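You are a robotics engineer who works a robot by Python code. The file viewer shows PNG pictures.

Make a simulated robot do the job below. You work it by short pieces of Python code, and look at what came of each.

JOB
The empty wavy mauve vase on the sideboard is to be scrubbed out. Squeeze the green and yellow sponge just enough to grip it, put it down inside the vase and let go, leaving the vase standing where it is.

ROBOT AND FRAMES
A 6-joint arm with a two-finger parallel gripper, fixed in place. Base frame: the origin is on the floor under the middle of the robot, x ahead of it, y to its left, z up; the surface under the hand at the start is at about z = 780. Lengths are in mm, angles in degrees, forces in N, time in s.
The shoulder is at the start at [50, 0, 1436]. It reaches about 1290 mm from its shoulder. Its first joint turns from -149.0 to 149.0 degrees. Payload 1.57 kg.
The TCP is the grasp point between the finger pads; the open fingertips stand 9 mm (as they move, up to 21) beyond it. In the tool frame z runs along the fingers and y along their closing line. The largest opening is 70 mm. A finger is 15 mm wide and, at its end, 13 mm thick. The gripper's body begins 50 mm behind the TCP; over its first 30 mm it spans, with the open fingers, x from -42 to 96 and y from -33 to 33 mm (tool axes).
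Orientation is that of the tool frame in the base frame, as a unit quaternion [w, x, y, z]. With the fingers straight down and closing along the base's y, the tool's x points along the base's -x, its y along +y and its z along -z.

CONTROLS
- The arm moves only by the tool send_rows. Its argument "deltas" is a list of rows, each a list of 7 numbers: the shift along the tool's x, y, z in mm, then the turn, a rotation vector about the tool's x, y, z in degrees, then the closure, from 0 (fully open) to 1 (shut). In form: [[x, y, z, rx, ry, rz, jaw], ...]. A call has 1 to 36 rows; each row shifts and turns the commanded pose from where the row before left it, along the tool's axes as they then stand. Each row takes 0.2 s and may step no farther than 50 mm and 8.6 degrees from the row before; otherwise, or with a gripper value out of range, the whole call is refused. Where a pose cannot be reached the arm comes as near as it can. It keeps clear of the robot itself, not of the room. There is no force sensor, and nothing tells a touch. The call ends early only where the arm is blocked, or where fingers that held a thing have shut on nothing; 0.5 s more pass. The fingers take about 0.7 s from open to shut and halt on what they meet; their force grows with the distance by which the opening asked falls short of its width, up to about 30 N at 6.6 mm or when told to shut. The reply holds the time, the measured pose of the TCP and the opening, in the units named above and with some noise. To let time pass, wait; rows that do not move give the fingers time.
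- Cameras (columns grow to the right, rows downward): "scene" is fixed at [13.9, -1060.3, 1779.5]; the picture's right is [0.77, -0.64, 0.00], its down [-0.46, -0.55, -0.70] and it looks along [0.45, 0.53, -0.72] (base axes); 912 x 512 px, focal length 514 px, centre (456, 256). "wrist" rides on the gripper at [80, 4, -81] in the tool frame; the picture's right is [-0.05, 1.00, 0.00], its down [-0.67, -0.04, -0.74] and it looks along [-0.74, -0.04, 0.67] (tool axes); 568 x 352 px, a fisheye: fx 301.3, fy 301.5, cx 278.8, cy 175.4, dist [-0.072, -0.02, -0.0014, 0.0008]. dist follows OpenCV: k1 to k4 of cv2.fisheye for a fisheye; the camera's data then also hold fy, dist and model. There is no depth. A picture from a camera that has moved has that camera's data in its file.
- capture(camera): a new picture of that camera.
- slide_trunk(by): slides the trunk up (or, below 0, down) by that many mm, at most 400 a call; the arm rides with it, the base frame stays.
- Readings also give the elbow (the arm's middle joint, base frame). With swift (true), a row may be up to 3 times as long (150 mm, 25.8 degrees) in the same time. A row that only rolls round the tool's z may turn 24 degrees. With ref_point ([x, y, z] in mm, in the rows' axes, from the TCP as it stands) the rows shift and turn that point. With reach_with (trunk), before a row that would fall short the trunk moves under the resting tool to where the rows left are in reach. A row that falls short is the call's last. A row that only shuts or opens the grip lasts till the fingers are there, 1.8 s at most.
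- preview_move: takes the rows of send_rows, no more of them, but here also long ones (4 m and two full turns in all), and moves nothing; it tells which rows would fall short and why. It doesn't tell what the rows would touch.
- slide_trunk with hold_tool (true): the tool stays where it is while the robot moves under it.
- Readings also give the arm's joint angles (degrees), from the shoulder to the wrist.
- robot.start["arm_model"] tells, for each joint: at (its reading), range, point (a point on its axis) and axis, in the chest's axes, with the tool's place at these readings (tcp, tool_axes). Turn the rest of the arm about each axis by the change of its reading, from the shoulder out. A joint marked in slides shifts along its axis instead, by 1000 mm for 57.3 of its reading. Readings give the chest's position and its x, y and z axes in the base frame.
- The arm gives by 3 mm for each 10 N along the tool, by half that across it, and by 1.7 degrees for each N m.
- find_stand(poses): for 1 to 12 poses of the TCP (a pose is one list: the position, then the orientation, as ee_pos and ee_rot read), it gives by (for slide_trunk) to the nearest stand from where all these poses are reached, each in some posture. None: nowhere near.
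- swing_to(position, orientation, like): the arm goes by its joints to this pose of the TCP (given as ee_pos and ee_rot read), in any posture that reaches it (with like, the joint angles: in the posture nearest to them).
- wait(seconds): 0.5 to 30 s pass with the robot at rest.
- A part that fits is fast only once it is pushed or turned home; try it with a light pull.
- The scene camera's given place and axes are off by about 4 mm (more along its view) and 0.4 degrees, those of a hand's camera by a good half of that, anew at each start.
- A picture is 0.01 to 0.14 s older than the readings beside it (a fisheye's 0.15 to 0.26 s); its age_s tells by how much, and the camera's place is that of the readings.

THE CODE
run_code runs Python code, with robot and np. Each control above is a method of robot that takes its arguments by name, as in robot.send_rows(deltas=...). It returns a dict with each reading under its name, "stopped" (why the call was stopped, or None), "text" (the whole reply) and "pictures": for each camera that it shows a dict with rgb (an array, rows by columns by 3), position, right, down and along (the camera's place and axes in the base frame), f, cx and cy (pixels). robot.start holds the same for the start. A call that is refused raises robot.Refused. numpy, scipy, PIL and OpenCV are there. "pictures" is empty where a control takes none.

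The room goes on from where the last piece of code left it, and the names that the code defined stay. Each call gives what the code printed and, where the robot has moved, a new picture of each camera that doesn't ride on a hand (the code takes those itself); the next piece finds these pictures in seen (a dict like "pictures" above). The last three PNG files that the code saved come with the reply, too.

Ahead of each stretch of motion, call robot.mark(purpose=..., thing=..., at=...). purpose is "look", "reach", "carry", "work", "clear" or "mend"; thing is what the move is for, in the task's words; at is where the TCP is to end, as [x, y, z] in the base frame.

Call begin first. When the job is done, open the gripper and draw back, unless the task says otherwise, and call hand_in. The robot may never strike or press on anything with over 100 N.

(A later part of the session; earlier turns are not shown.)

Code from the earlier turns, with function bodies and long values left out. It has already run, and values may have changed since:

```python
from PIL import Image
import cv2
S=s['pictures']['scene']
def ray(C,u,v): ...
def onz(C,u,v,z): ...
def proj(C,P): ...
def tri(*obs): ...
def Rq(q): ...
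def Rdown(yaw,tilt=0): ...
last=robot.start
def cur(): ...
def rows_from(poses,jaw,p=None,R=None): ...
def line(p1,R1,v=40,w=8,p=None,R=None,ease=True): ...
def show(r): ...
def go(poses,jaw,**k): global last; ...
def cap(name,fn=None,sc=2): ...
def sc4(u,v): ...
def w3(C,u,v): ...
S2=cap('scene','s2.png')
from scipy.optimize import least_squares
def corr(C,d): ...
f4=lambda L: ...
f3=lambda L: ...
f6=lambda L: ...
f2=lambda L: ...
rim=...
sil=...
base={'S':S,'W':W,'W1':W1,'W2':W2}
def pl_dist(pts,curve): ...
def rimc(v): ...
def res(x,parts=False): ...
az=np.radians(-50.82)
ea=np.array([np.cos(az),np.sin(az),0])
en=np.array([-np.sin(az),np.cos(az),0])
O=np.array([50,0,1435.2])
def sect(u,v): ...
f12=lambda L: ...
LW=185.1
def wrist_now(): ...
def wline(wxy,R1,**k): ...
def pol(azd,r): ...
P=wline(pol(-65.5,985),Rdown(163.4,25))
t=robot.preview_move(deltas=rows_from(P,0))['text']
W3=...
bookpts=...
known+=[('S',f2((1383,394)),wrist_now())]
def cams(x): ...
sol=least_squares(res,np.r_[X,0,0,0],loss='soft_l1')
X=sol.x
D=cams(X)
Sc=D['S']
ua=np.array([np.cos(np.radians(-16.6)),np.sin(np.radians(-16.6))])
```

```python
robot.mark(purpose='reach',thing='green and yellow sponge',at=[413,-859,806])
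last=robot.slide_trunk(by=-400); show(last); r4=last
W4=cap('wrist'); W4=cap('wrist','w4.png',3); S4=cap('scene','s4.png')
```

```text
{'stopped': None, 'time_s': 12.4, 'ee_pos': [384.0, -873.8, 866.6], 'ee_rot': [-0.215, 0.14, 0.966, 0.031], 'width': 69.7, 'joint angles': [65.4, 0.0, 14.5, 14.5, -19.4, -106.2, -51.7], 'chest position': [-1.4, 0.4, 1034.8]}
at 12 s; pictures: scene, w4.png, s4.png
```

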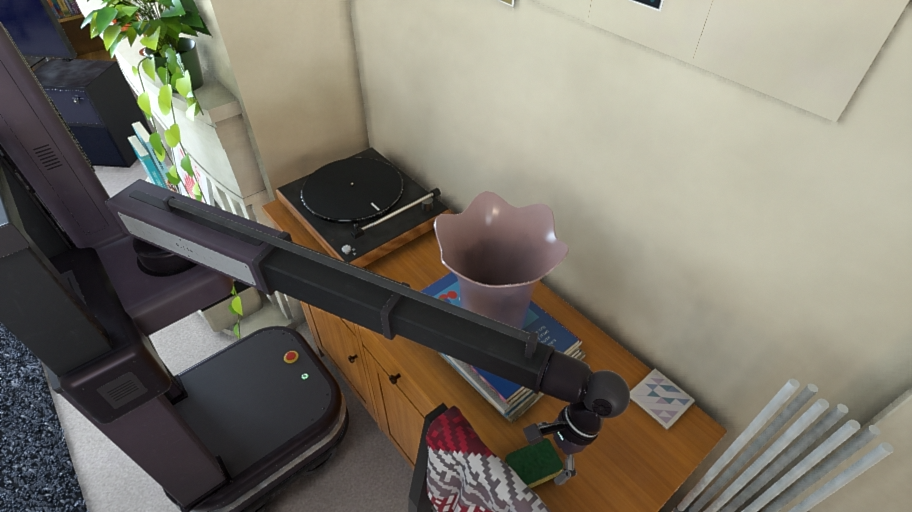

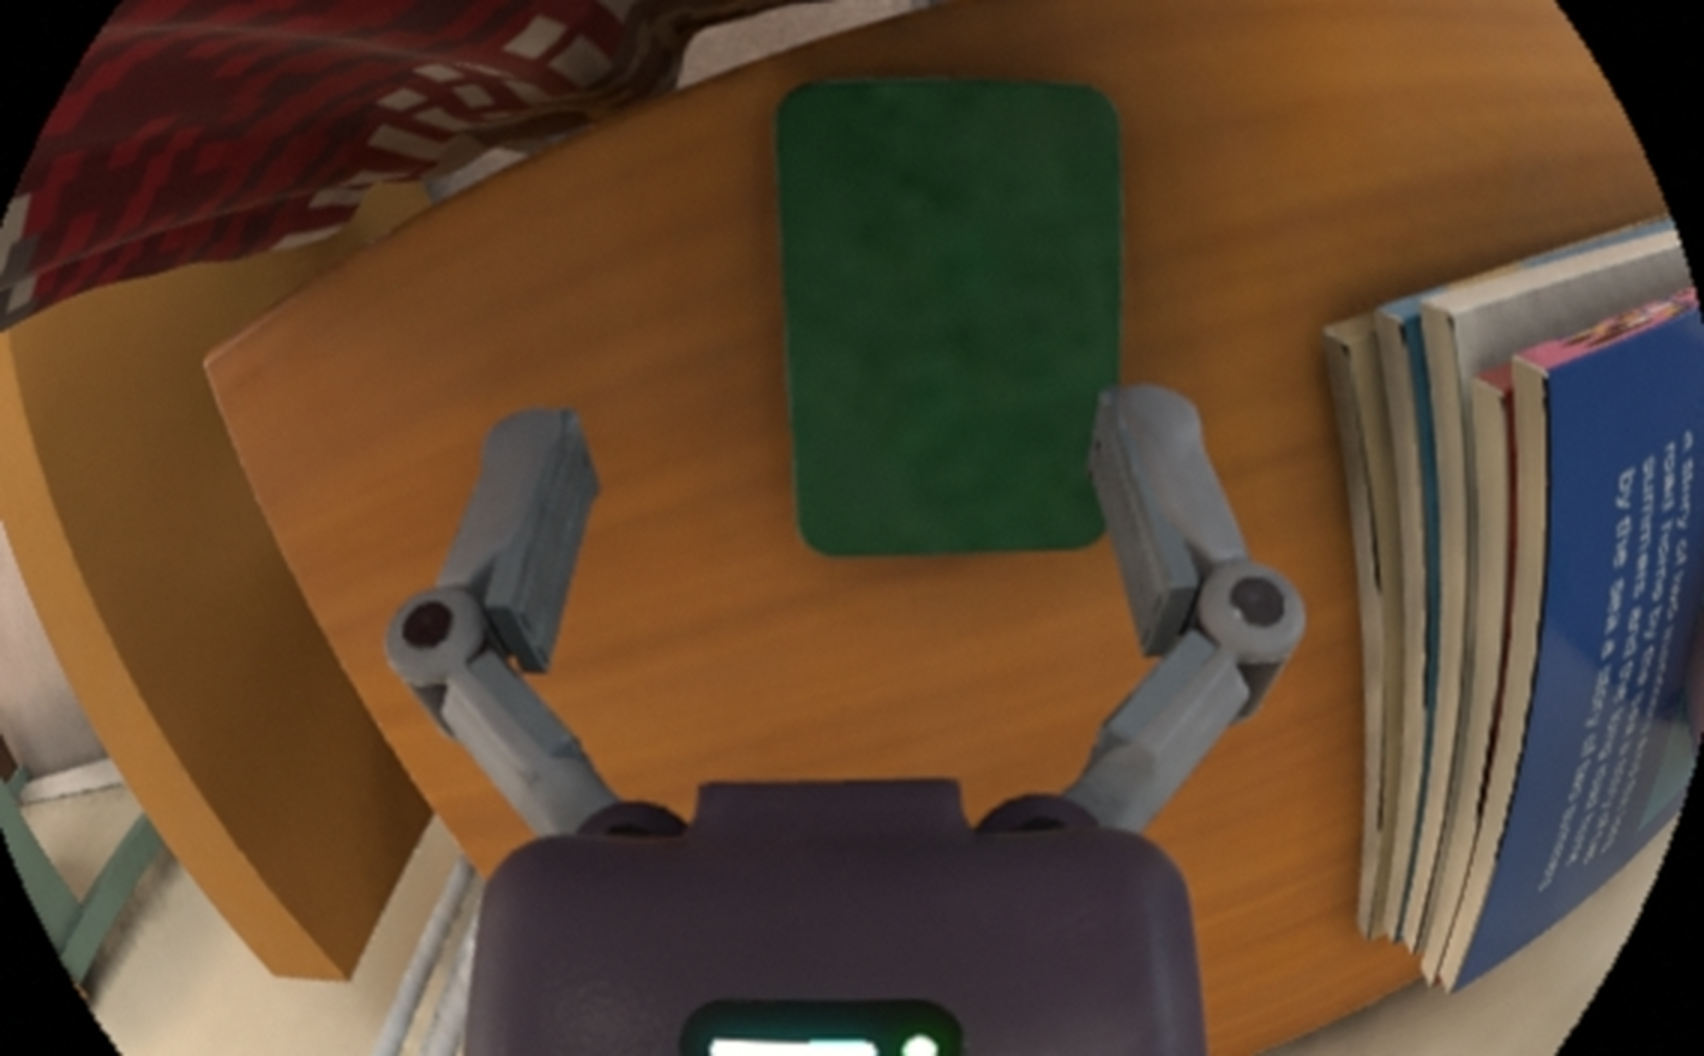

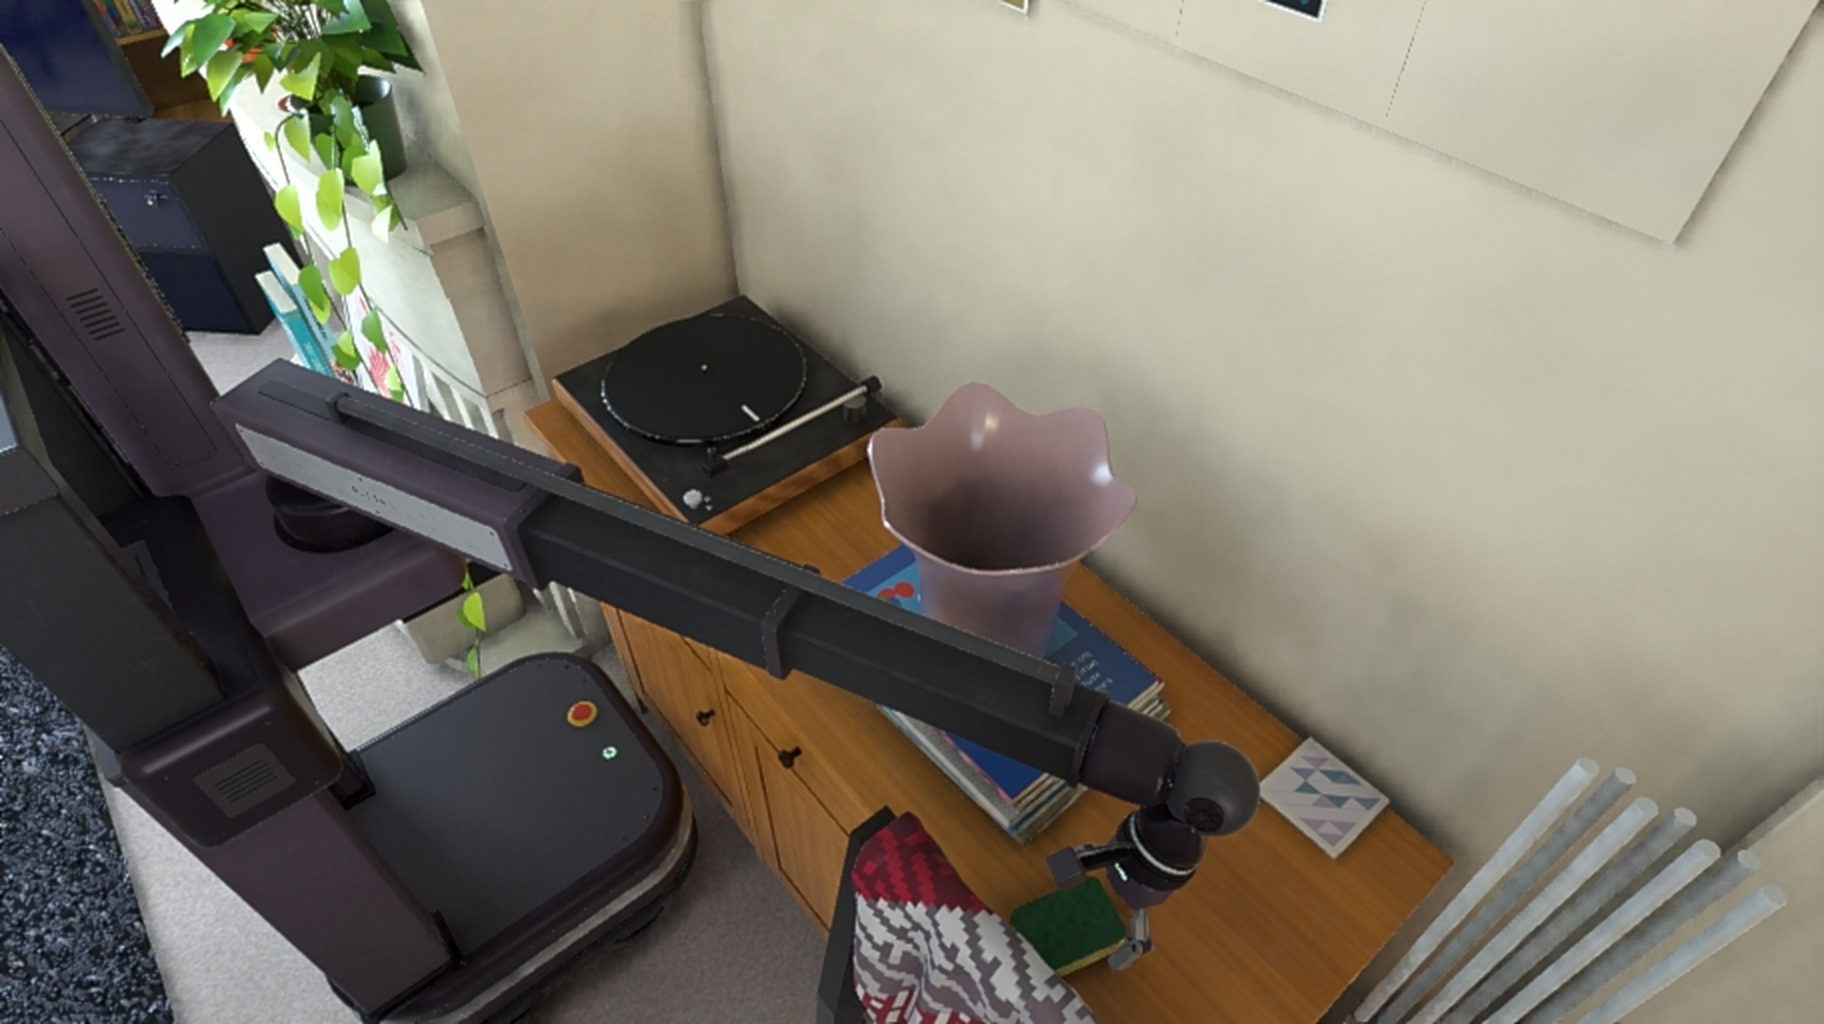

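```python
def wc(C): return corr(C,X[6:12])
def outline(C,seed,up=4):
    a=cv2.resize(C['rgb'].astype(np.float32),None,fx=up,fy=up,interpolation=cv2.INTER_CUBIC)
    m=((a[...,0]-a[...,1])<8)&(a[...,0]<62)&(a[...,1]-a[...,2]>9)
    m=cv2.morphologyEx(m.astype(np.uint8),cv2.MORPH_CLOSE,np.ones((5,5),np.uint8)); m=cv2.morphologyEx(m,cv2.MORPH_OPEN,np.ones((9,9),np.uint8))
    n,lab=cv2.connectedComponents(m); m=(lab==lab[int(seed[1]*up),int(seed[0]*up)]).astype(np.uint8)
    c=max(cv2.findContours(m,cv2.RETR_EXTERNAL,cv2.CHAIN_APPROX_NONE)[0],key=len)[:,0]
    return (c+.5)/up-.5
def sd(P,q):
    a=np.radians(q[2]); d=P[:,:2]-q[:2]; u=np.abs(d@[np.cos(a),np.sin(a)])-q[3]/2+q[5]; v=np.abs(d@[-np.sin(a),np.cos(a)])-q[4]/2+q[5]
    return np.hypot(np.maximum(u,0),np.maximum(v,0))+np.minimum(np.maximum(u,v),0)-q[5]
def fitsp(C,o,z):
    P=np.array([onz(C,*p,z) for p in o]); s=least_squares(lambda q:sd(P,q),[380,-849,-17,94,63,8],loss='cauchy',f_scale=.4); return s.x
o3=outline(W3,(296,70))[::4]; o4=outline(W4,(315,100))[::10]
for z in (808,812,816,820):
    print(z,fitsp(D['W3'],o3,z),fitsp(wc(W4),o4,z))
print('board corner',tri((D['W3'],*f3((580,224))),(wc(W4),*f3((204,362))),(D['W2'],*f3((456,443)))))
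print('book corner',tri((D['W3'],*f3((1090,211))),(wc(W4),*f3((1549,374))),(Sc,*f4([(505,958)])[0])))
p,R=cur()
def totool(C,p,R):
    T=dict(C); T['position']=R.inv().apply(C['position']-p)
    for k in('right','down','along'): T[k]=R.inv().apply(C[k])
    return T
for nm,C in(('raw',W4),('corr',wc(W4))):
    T=totool(C,p,R); print(nm,T['position'])
    for l,r_,x in [((572,409),(1103,390),7.5),((600,487),(1088,468),-7.5),((521,608),(1168,589),7.5),((545,672),(1147,655),-7.5)]:
        out=[]
        for uv in (l,r_):
            o,d=ray(T,*f3(uv)); out.append(o+d*(x-o[0])/d[0])
        print(out)
Image.fromarray(W4['rgb']).crop((120,110,450,240)).resize((1650,650),Image.LANCZOS).save('h.png')
```

```text
808 [ 380.03 -849.65  -16.95   94.18   64.13   10.03] [ 380.89 -850.52  -16.51   95.13   64.83    8.89]
812 [ 379.8  -849.7   -16.95   93.52   63.68    9.96] [ 380.08 -850.71  -16.51   92.86   63.28    8.67]
816 [ 379.57 -849.75  -16.95   92.86   63.23    9.89] [ 379.28 -850.9   -16.51   90.59   61.73    8.46]
820 [ 379.34 -849.8   -16.95   92.19   62.77    9.82] [ 378.47 -851.1   -16.51   88.32   60.18    8.25]
board corner (array([  317.2, -1047.6,   777.3]), [1.5, 0.6, 1.0])
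book corner (array([ 412.1, -733.5,  845.6]), [0.7, 0.5, 0.8])
raw [ 79.28   3.46 -80.8 ]
[array([  7.5 , -34.88,   5.82]), array([ 7.5 , 33.54,  5.35])]
[array([ -7.5 , -34.67,   6.19]), array([-7.5 , 33.86,  6.4 ])]
[array([  7.5 , -34.06, -26.42]), array([  7.5 ,  34.05, -26.67])]
[array([ -7.5 , -36.5 , -24.84]), array([ -7.5 ,  35.53, -24.96])]
corr [ 82.11   4.11 -81.89]
[array([  7.5 , -35.8 ,   8.23]), array([ 7.5 , 35.41,  8.05])]
[array([ -7.5 , -35.29,   8.04]), array([-7.5 , 35.55,  8.53])]
[array([  7.5 , -34.86, -25.33]), array([  7.5 ,  35.99, -25.34])]
[array([ -7.5 , -37.1 , -24.06]), array([ -7.5 ,  37.32, -23.94])]
at 12 s; pictures: h.png
```

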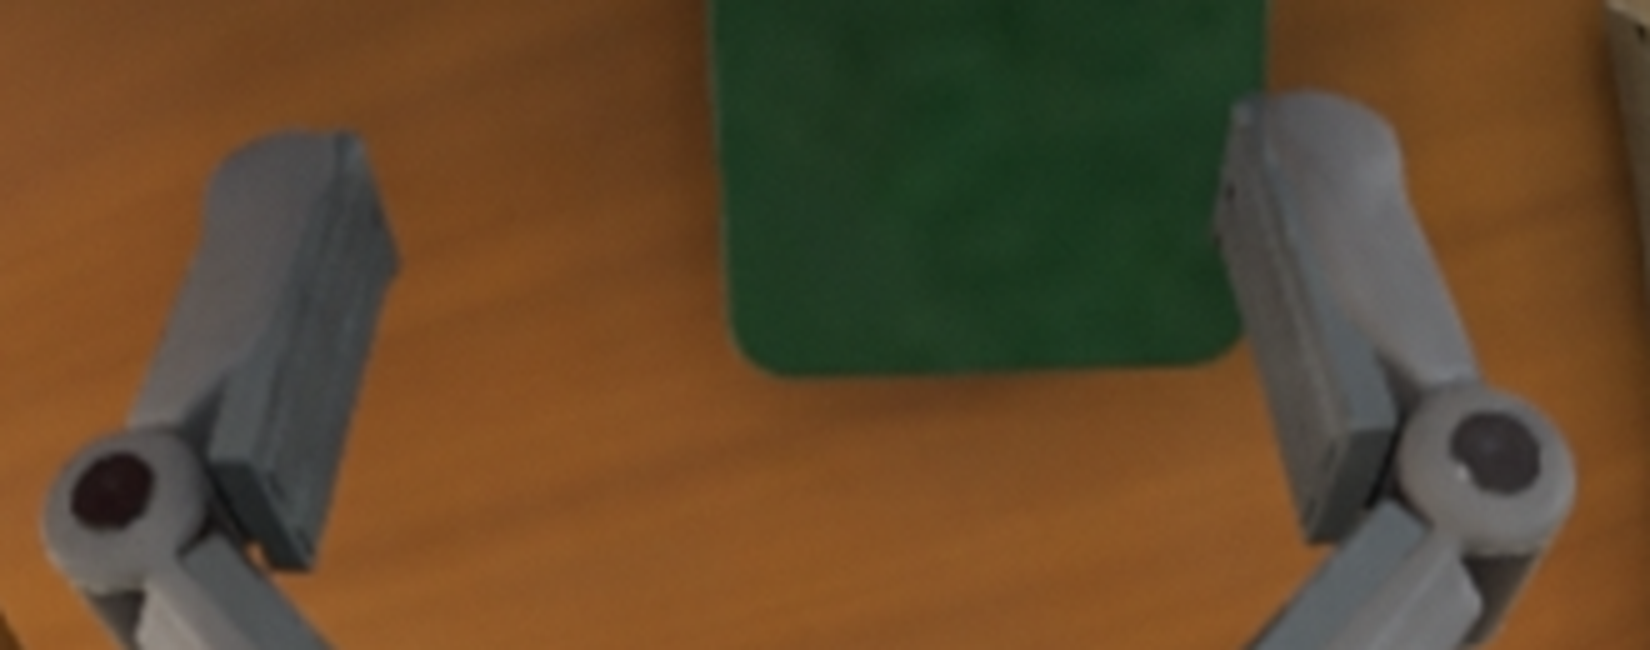

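```python
SPC=np.array([380.3,-850.6]); B=36
wxy=SPC+ua*(35+LW*np.sin(np.radians(B)))
P=wline(wxy,Rdown(163.4,B),v=18,w=4)
print(P[-1][0],len(P))
robot.mark(purpose='reach',thing='green and yellow sponge',at=[414,-861,804])
go(P,0); r5=last
W5=cap('wrist'); W5=cap('wrist','w5.png',3)
o5=outline(W5,(285,120))[::10]
q=fitsp(wc(W5),o5,810.5); p,R=cur(); a=np.radians(q[2]); print(q,(p[:2]-q[:2])@[np.cos(a),np.sin(a)],(p[:2]-q[:2])@[-np.sin(a),np.cos(a)],R.as_matrix()[:,1]*100)
```

```text
[ 413.84 -860.6   885.15] 5
{'stopped': None, 'time_s': 13.7, 'ee_pos': [413.9, -859.7, 884.4], 'ee_rot': [-0.305, 0.136, 0.942, 0.043], 'width': 69.7, 'joint angles': [62.2, 0.0, 15.1, 15.1, -27.5, -114.1, -51.8], 'chest position': [-1.3, 0.4, 1034.9]}
[ 380.79 -848.55  -16.66   95.34   64.64    8.67] 34.91822849262949 -1.1943599985094084 [28.22 95.93 -0.19]
at 14 s; pictures: scene, w5.png
```

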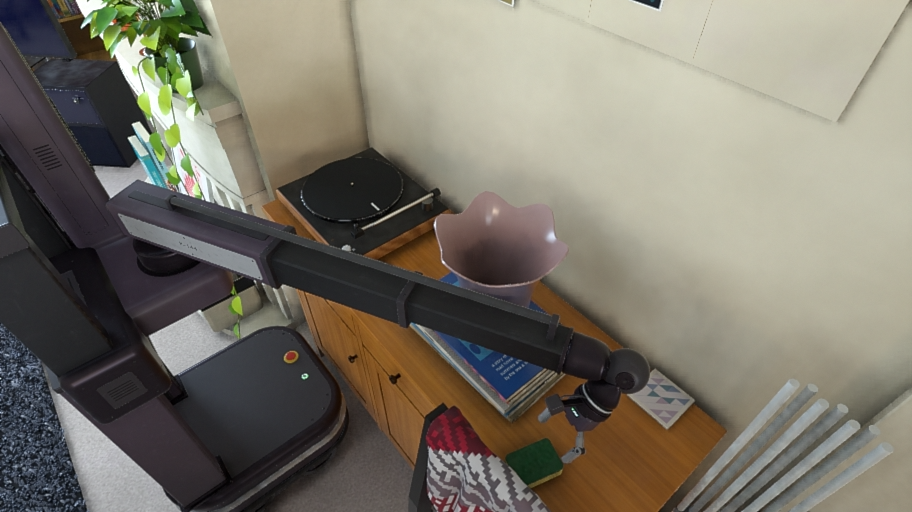

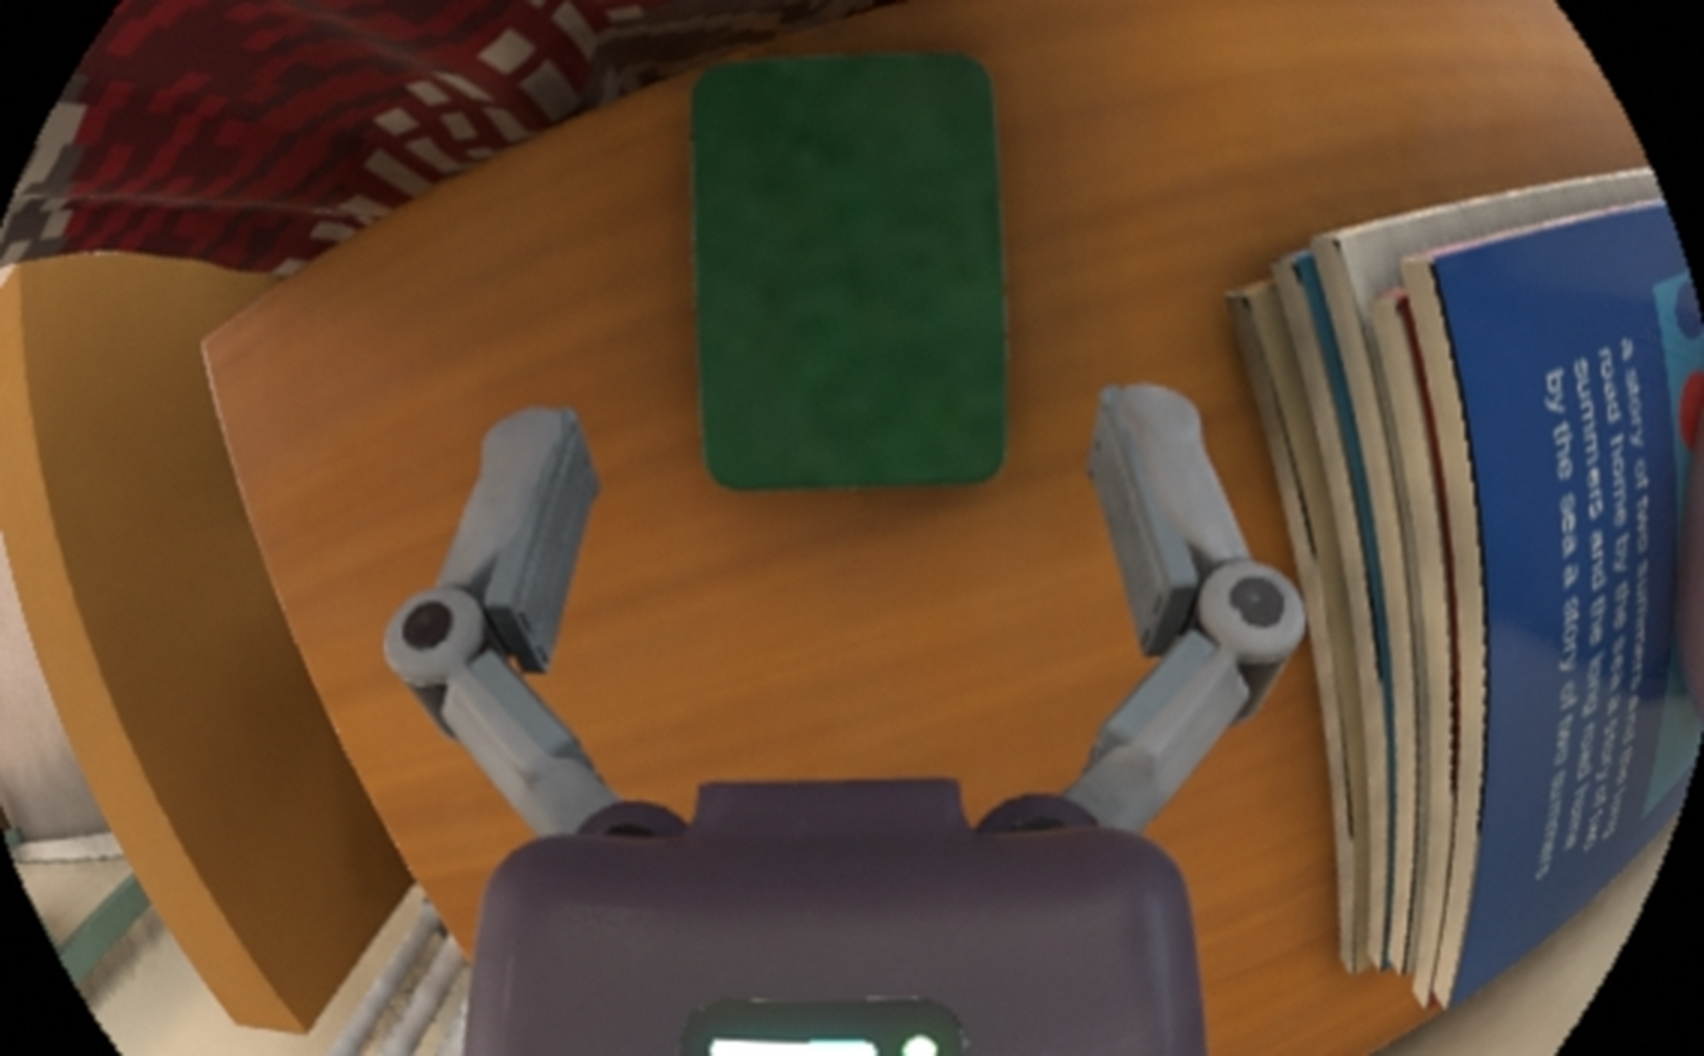

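```python
last=robot.slide_trunk(by=-53); show(last); r6=last
W6=cap('wrist'); W6=cap('wrist','w6.png',3)
o6=outline(W6,(285,120))[::10]; o6=o6[o6[:,1]>2]
p,R=cur()
for z in (809,811,813):
    q=fitsp(wc(W6),o6,z); a=np.radians(q[2]); print(z,q,q[3]/2-(p[:2]-q[:2])@[np.cos(a),np.sin(a)],(p[:2]-q[:2])@[-np.sin(a),np.cos(a)],fitsp(wc(W5),o5,z)[3:5])
```

```text
{'stopped': None, 'time_s': 14.8, 'ee_pos': [414.4, -859.0, 831.6], 'ee_rot': [-0.305, 0.136, 0.942, 0.044], 'width': 69.7, 'joint angles': [62.3, 0.0, 15.1, 15.1, -27.4, -114.1, -51.8], 'chest position': [0.1, 1.0, 983.2]}
809 [ 377.97 -848.3   -16.69   99.2    65.67    8.46] 11.633857860369652 0.2120417210885346 [96.1  65.15]
811 [ 378.23 -848.31  -16.69   97.76   64.71    8.34] 11.167514661450696 0.14941073705396152 [95.08 64.47]
813 [ 378.49 -848.32  -16.69   96.33   63.76    8.21] 10.701170407769887 0.08677941672835078 [94.07 63.78]
at 15 s; pictures: scene, w6.png
```

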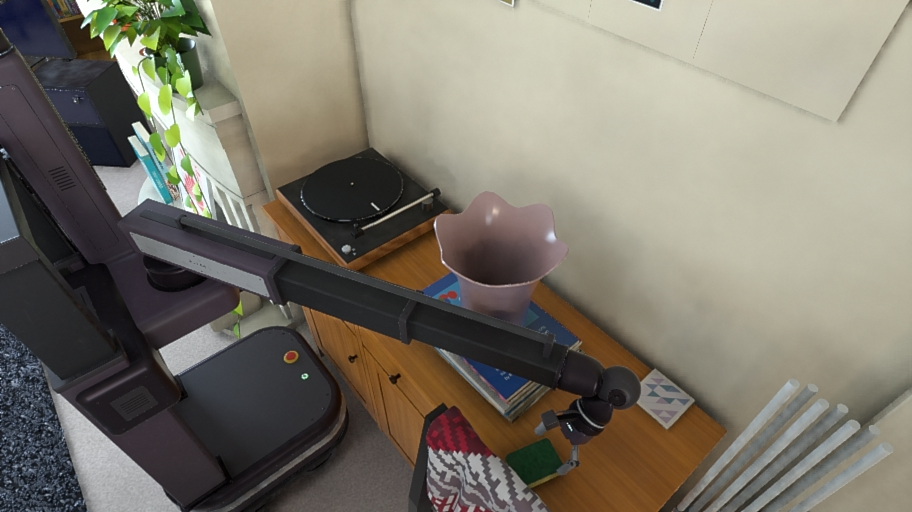

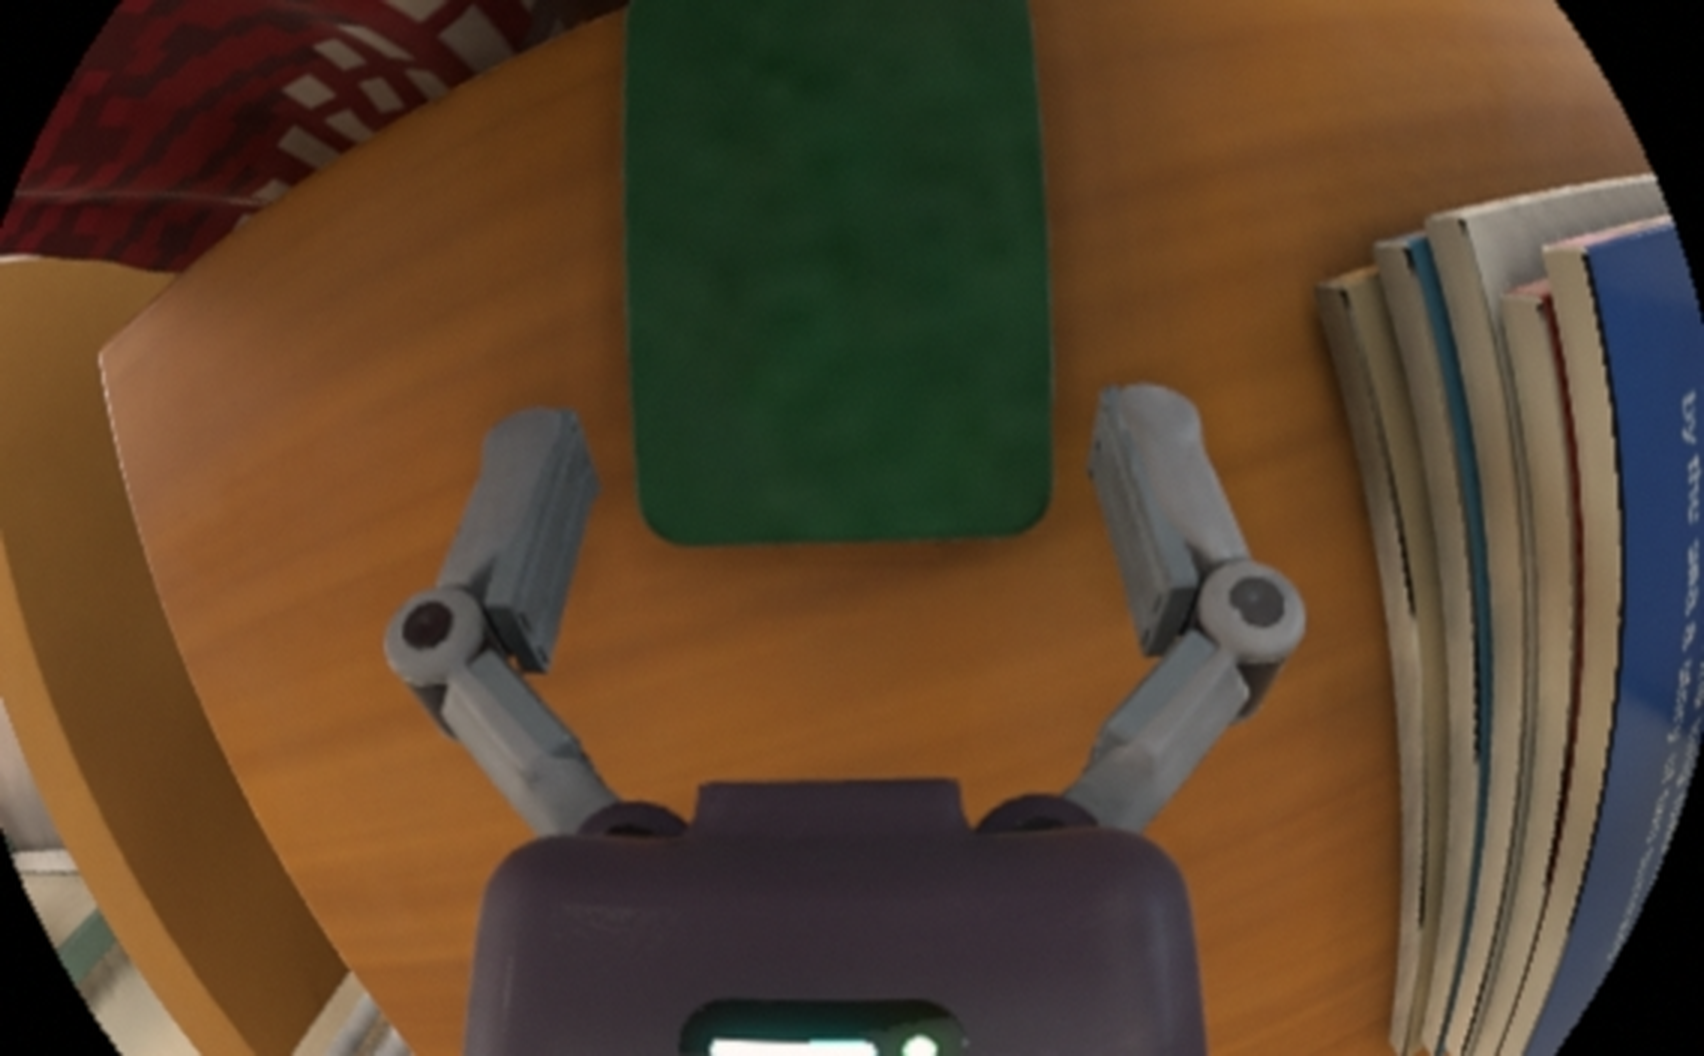

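```python
last=robot.slide_trunk(by=-26); show(last)
W7=cap('wrist'); W7=cap('wrist','w7.png',2)
last=robot.send_rows(deltas=[[0,0,0,0,0,0,0.12]]); show(last); print(last['text']); r8=last
W8=cap('wrist'); W8=cap('wrist','w8.png',3); S8=cap('scene')
Image.fromarray(S8['rgb']).crop((480,370,660,512)).resize((1080,852),Image.LANCZOS).save('s8.png')
```

```text
{'stopped': None, 'time_s': 15.6, 'ee_pos': [413.0, -859.4, 805.8], 'ee_rot': [-0.305, 0.136, 0.942, 0.043], 'width': 69.7, 'joint angles': [62.3, 0.0, 15.1, 15.1, -27.5, -114.1, -51.8], 'chest position': [-0.4, 0.2, 956.0]}
{'stopped': None, 'time_s': 16.4, 'ee_pos': [414.2, -859.7, 806.6], 'ee_rot': [-0.304, 0.136, 0.942, 0.044], 'width': 60.0, 'joint angles': [62.2, 0.0, 15.1, 15.1, -27.4, -114.0, -51.8], 'chest position': [0.0, 0.5, 957.1]}
time_s: 16.4
ee_pos: [414.2, -859.7, 806.6]
ee_rot: [-0.304, 0.136, 0.942, 0.044]
width: 60.0
joint angles: [62.2, 0.0, 15.1, 15.1, -27.4, -114.0, -51.8]
elbow: [469.9, -802.7, 957.4]
joints allow a turn about the tool's z of: [20.0, -120.0]
trunk travel left (down, up): [-452.0, 518.0]
chest position: [0.0, 0.5, 957.1]
chest axes: [[1.0, 0.0, 0.0001], [0.0, 1.0, -0.0001], [-0.0001, 0.0001, 1.0]]
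at 16 s; pictures: scene, w7.png, w8.png, s8.png
```

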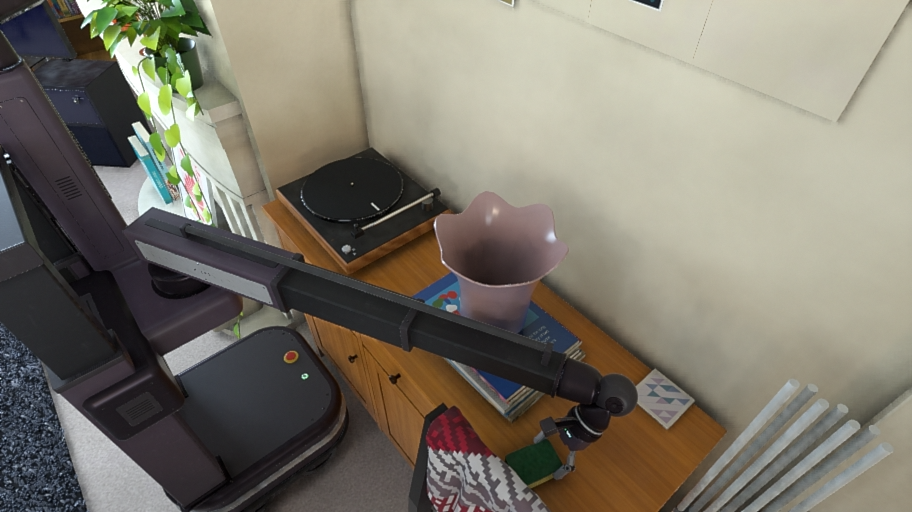

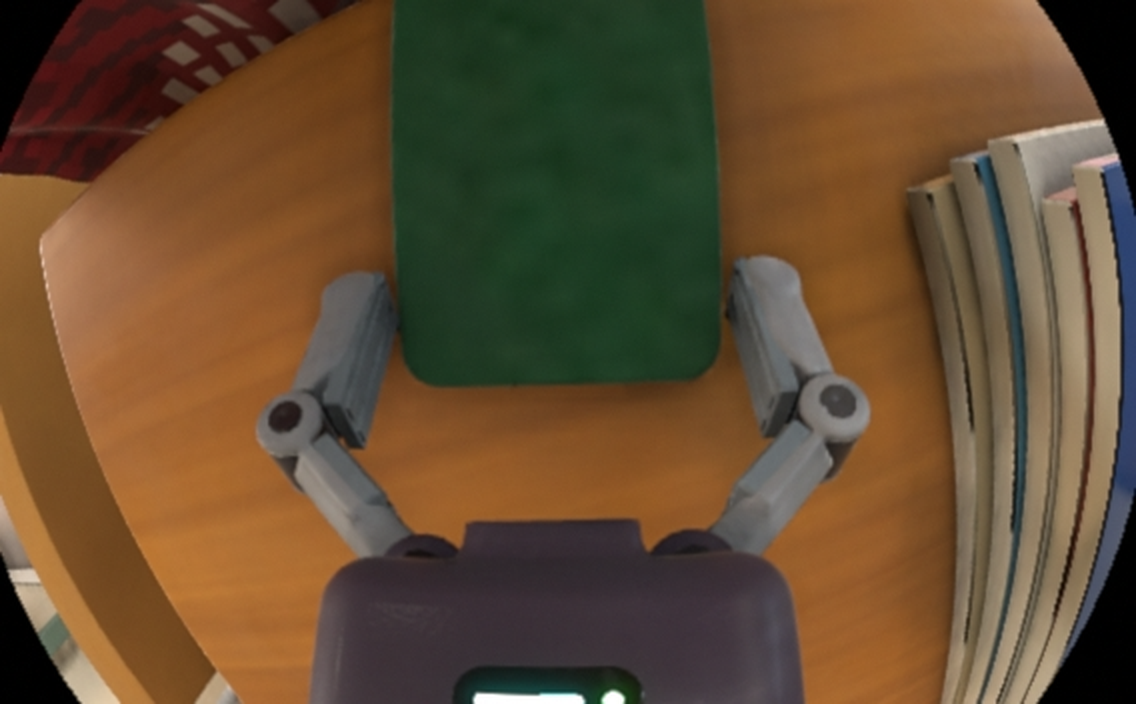

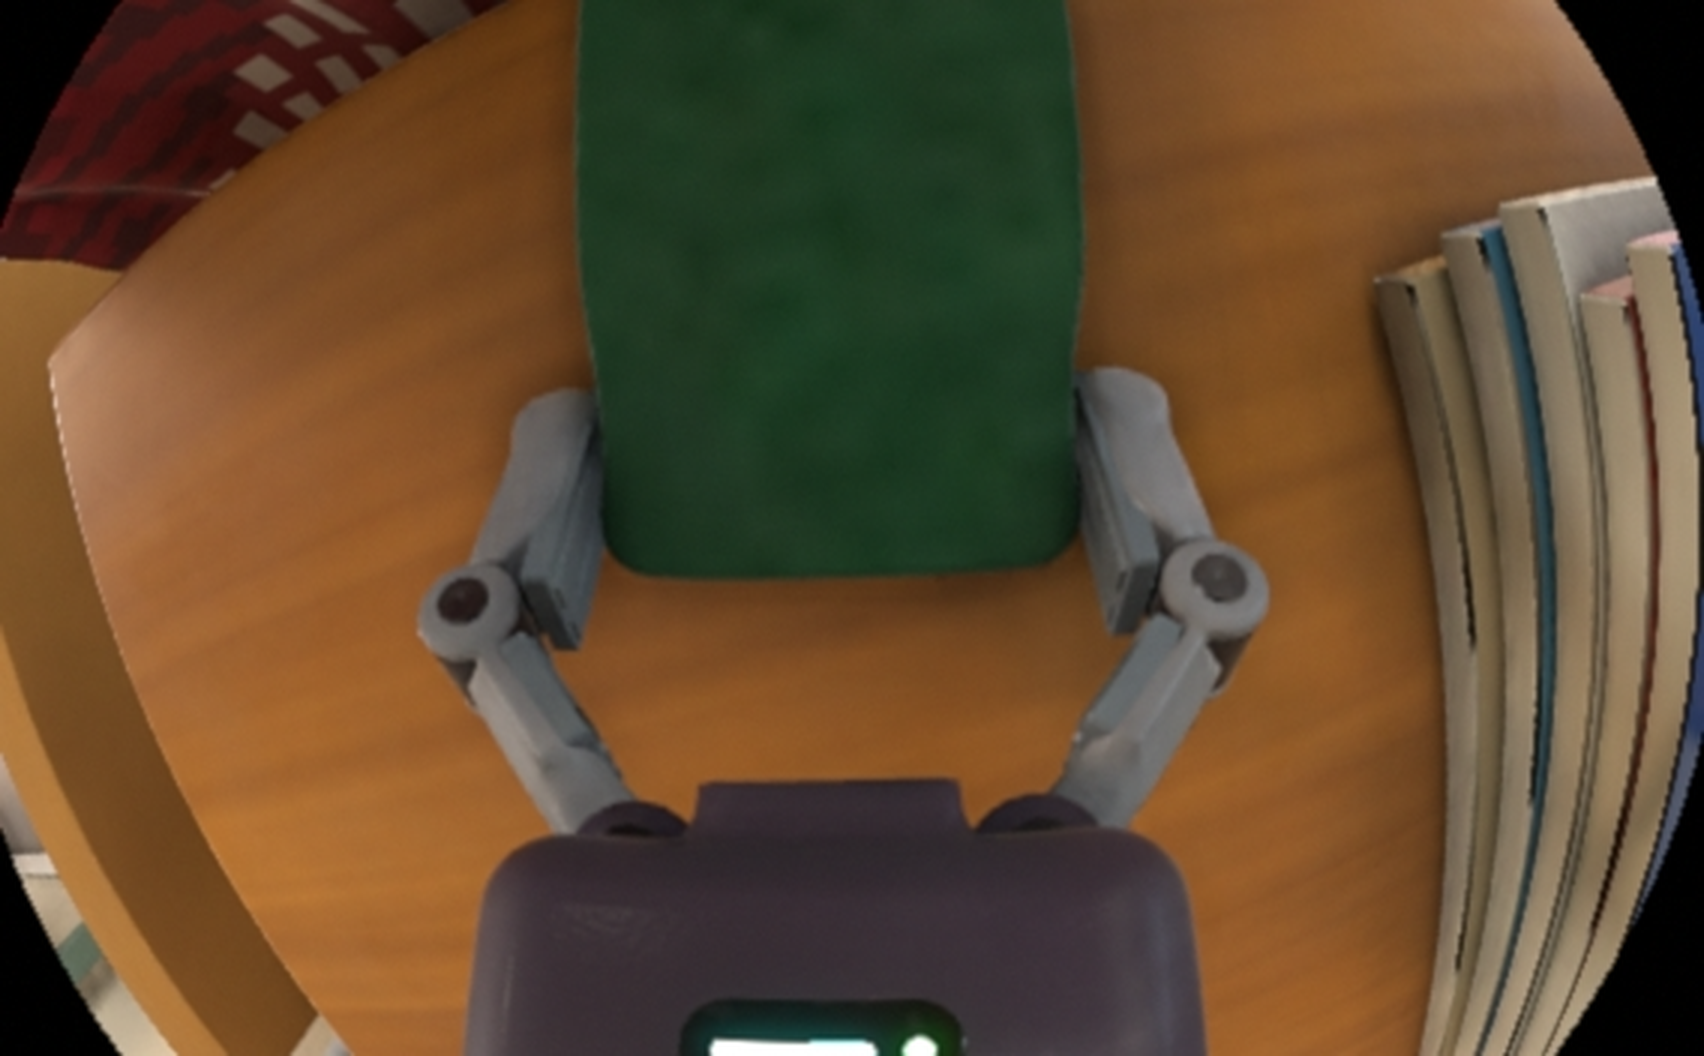

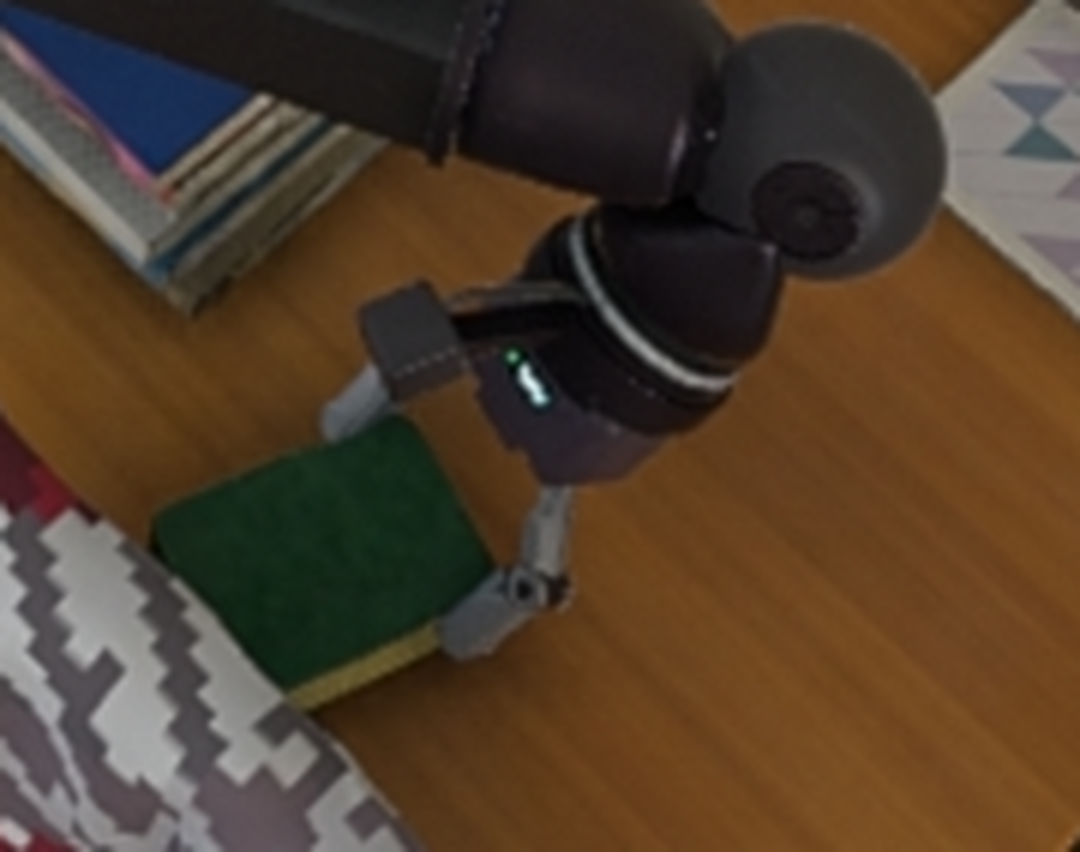

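```python
robot.mark(purpose='carry',thing='green and yellow sponge',at=[535,-598,972])
last=robot.slide_trunk(by=75); show(last); r9=last
W9=cap('wrist'); W9=cap('wrist','w9.png',3); S9=cap('scene')
Image.fromarray(S9['rgb']).crop((480,340,660,512)).resize((1080,1032),Image.LANCZOS).save('s9.png')
```

```text
{'stopped': None, 'time_s': 17.9, 'ee_pos': [412.9, -860.6, 880.8], 'ee_rot': [-0.303, 0.136, 0.942, 0.044], 'width': 61.3, 'joint angles': [62.3, 0.0, 15.1, 15.1, -27.3, -114.0, -51.8], 'chest position': [-0.4, -0.2, 1031.6]}
at 19 s; pictures: scene, w9.png, s9.png
```

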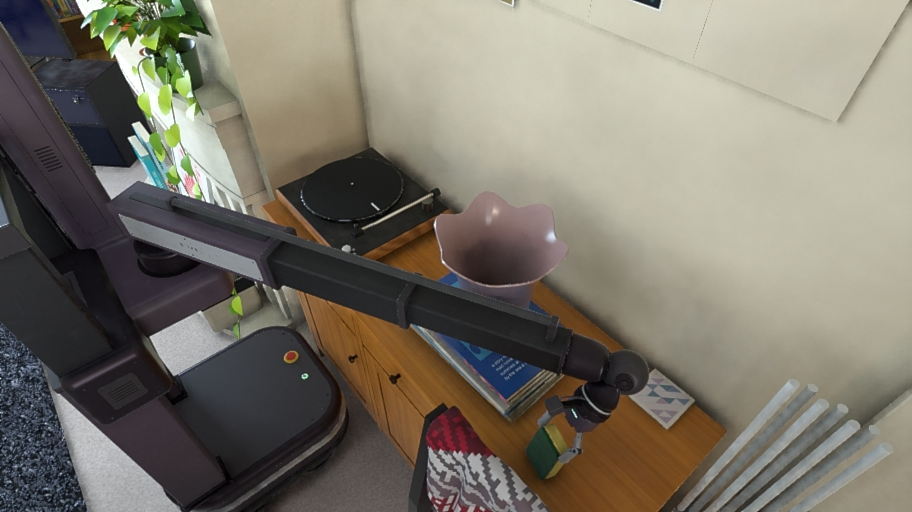

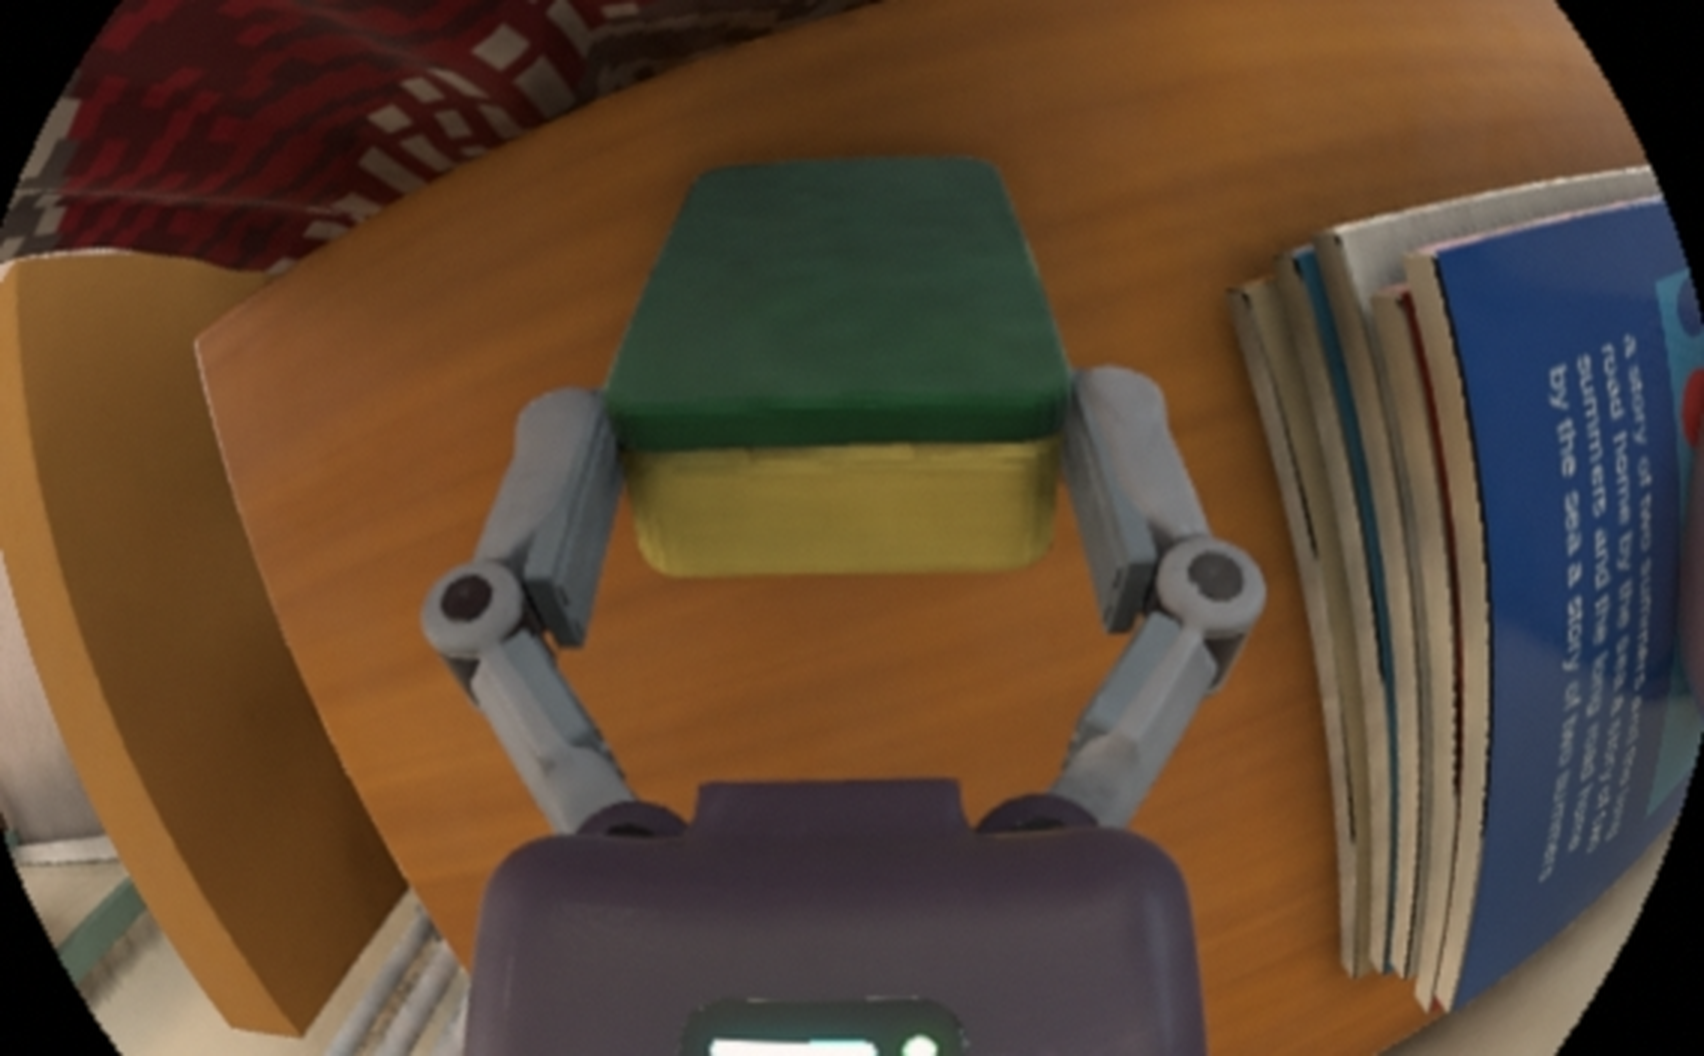

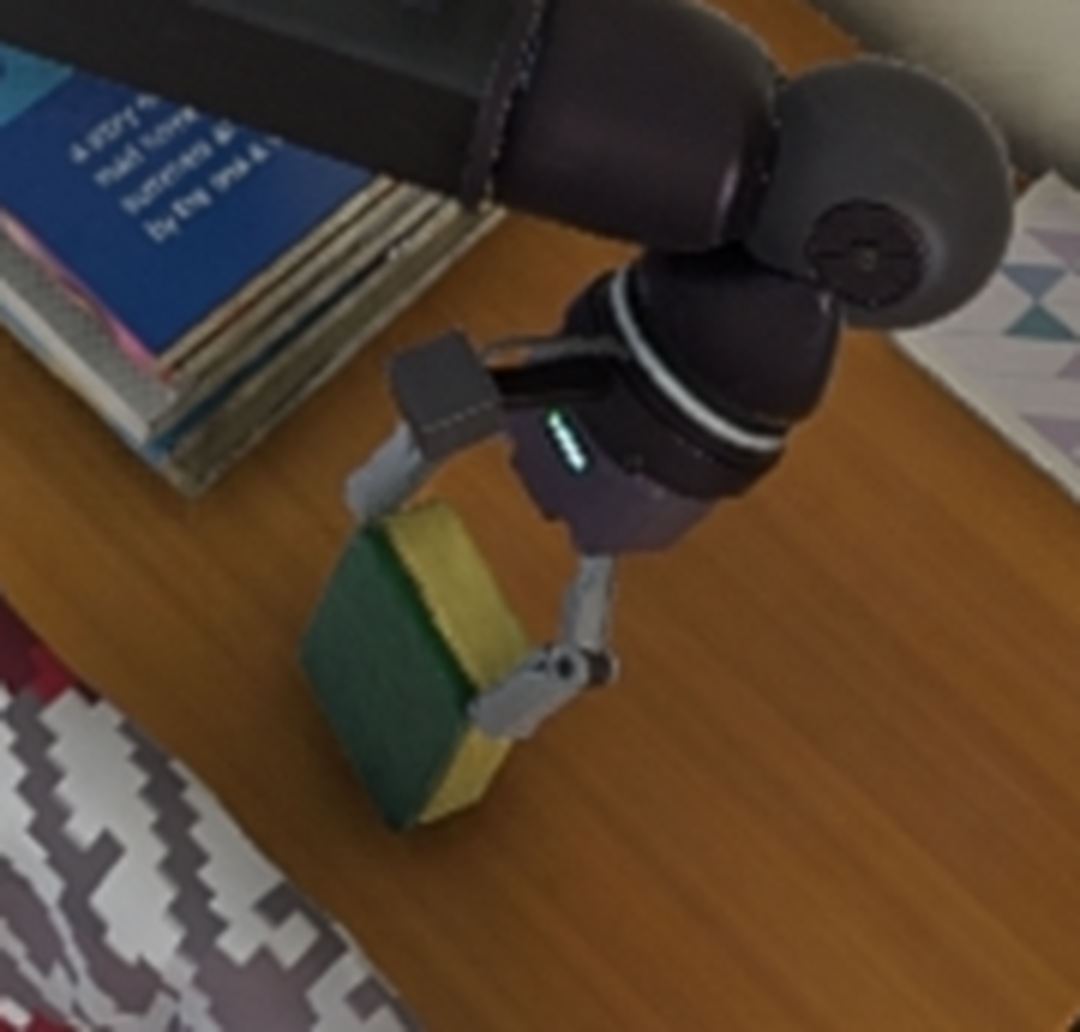

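```python
p,R=cur(); C=wc(W9); ua3=np.r_[ua,0]; un3=np.array([-ua[1],ua[0],0])
def pair(C,l,r_,w):
    o,d1=ray(C,*f3(l)); _,d2=ray(C,*f3(r_))
    # same distance in the plane normal to the closing line
    y=R.as_matrix()[:,1]
    e1=d1/np.linalg.norm(d1-y*(d1@y)); e2=d2/np.linalg.norm(d2-y*(d2@y)); t=w/abs((e2-e1)@y)
    m=o+t*(e1+e2)/2; return np.array([(m-p)@ua3,(m-p)@un3,m[2]])
print('near top',pair(C,(603,403),(1077,390),63),'far top',pair(C,(698,165),(995,153),63.8),'near bottom',pair(C,(641,578),(1053,570),63.8))
s6=lambda u,v:(Sc,480+u/6-.5,340+v/6-.5)
for nm,a,b in [('far top +y',s6(297,655),(995,153)),('far top -y',s6(398,838),(698,165)),('near top +y',s6(360,522),(1077,390)),('near bot +y',s6(445,497),(1053,570))]:
    m,e=tri(a,(C,*f3(b))); print(nm,np.array([(m-p)@ua3,(m-p)@un3,m[2]]),e)
for t in [(7.5,0,11.5),(-7.5,0,11.5),(7.5,0,-22),(-7.5,0,-22)]:
    m=p+R.apply(t); print('pad',np.array([(m-p)@ua3,m[2]]))
W9b=cap('wrist'); print(np.abs(W9b['rgb'].astype(int)-W9['rgb']).mean())
Image.fromarray(W9b['rgb']).crop((130,40,440,240)).resize((1550,1000),Image.LANCZOS).save('h.png')
```

```text
near top [-11.44   1.02 880.25] far top [-58.34   2.14 805.97] near bottom [ 17.08   0.66 864.77]
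far top +y [-46.48  20.79 851.5 ] [6.7, 6.7]
far top -y [-45.5  -32.55 833.6 ] [10.5, 10.5]
near top +y [-10.94  36.7  867.4 ] [1.2, 1.2]
near bot +y [ 12.72  29.78 879.8 ] [0.6, 0.6]
pad [-12.8  875.83]
pad [ -0.61 867.08]
pad [  6.73 903.05]
pad [ 18.92 894.3 ]
7.472739610008536
at 19 s; pictures: h.png
```

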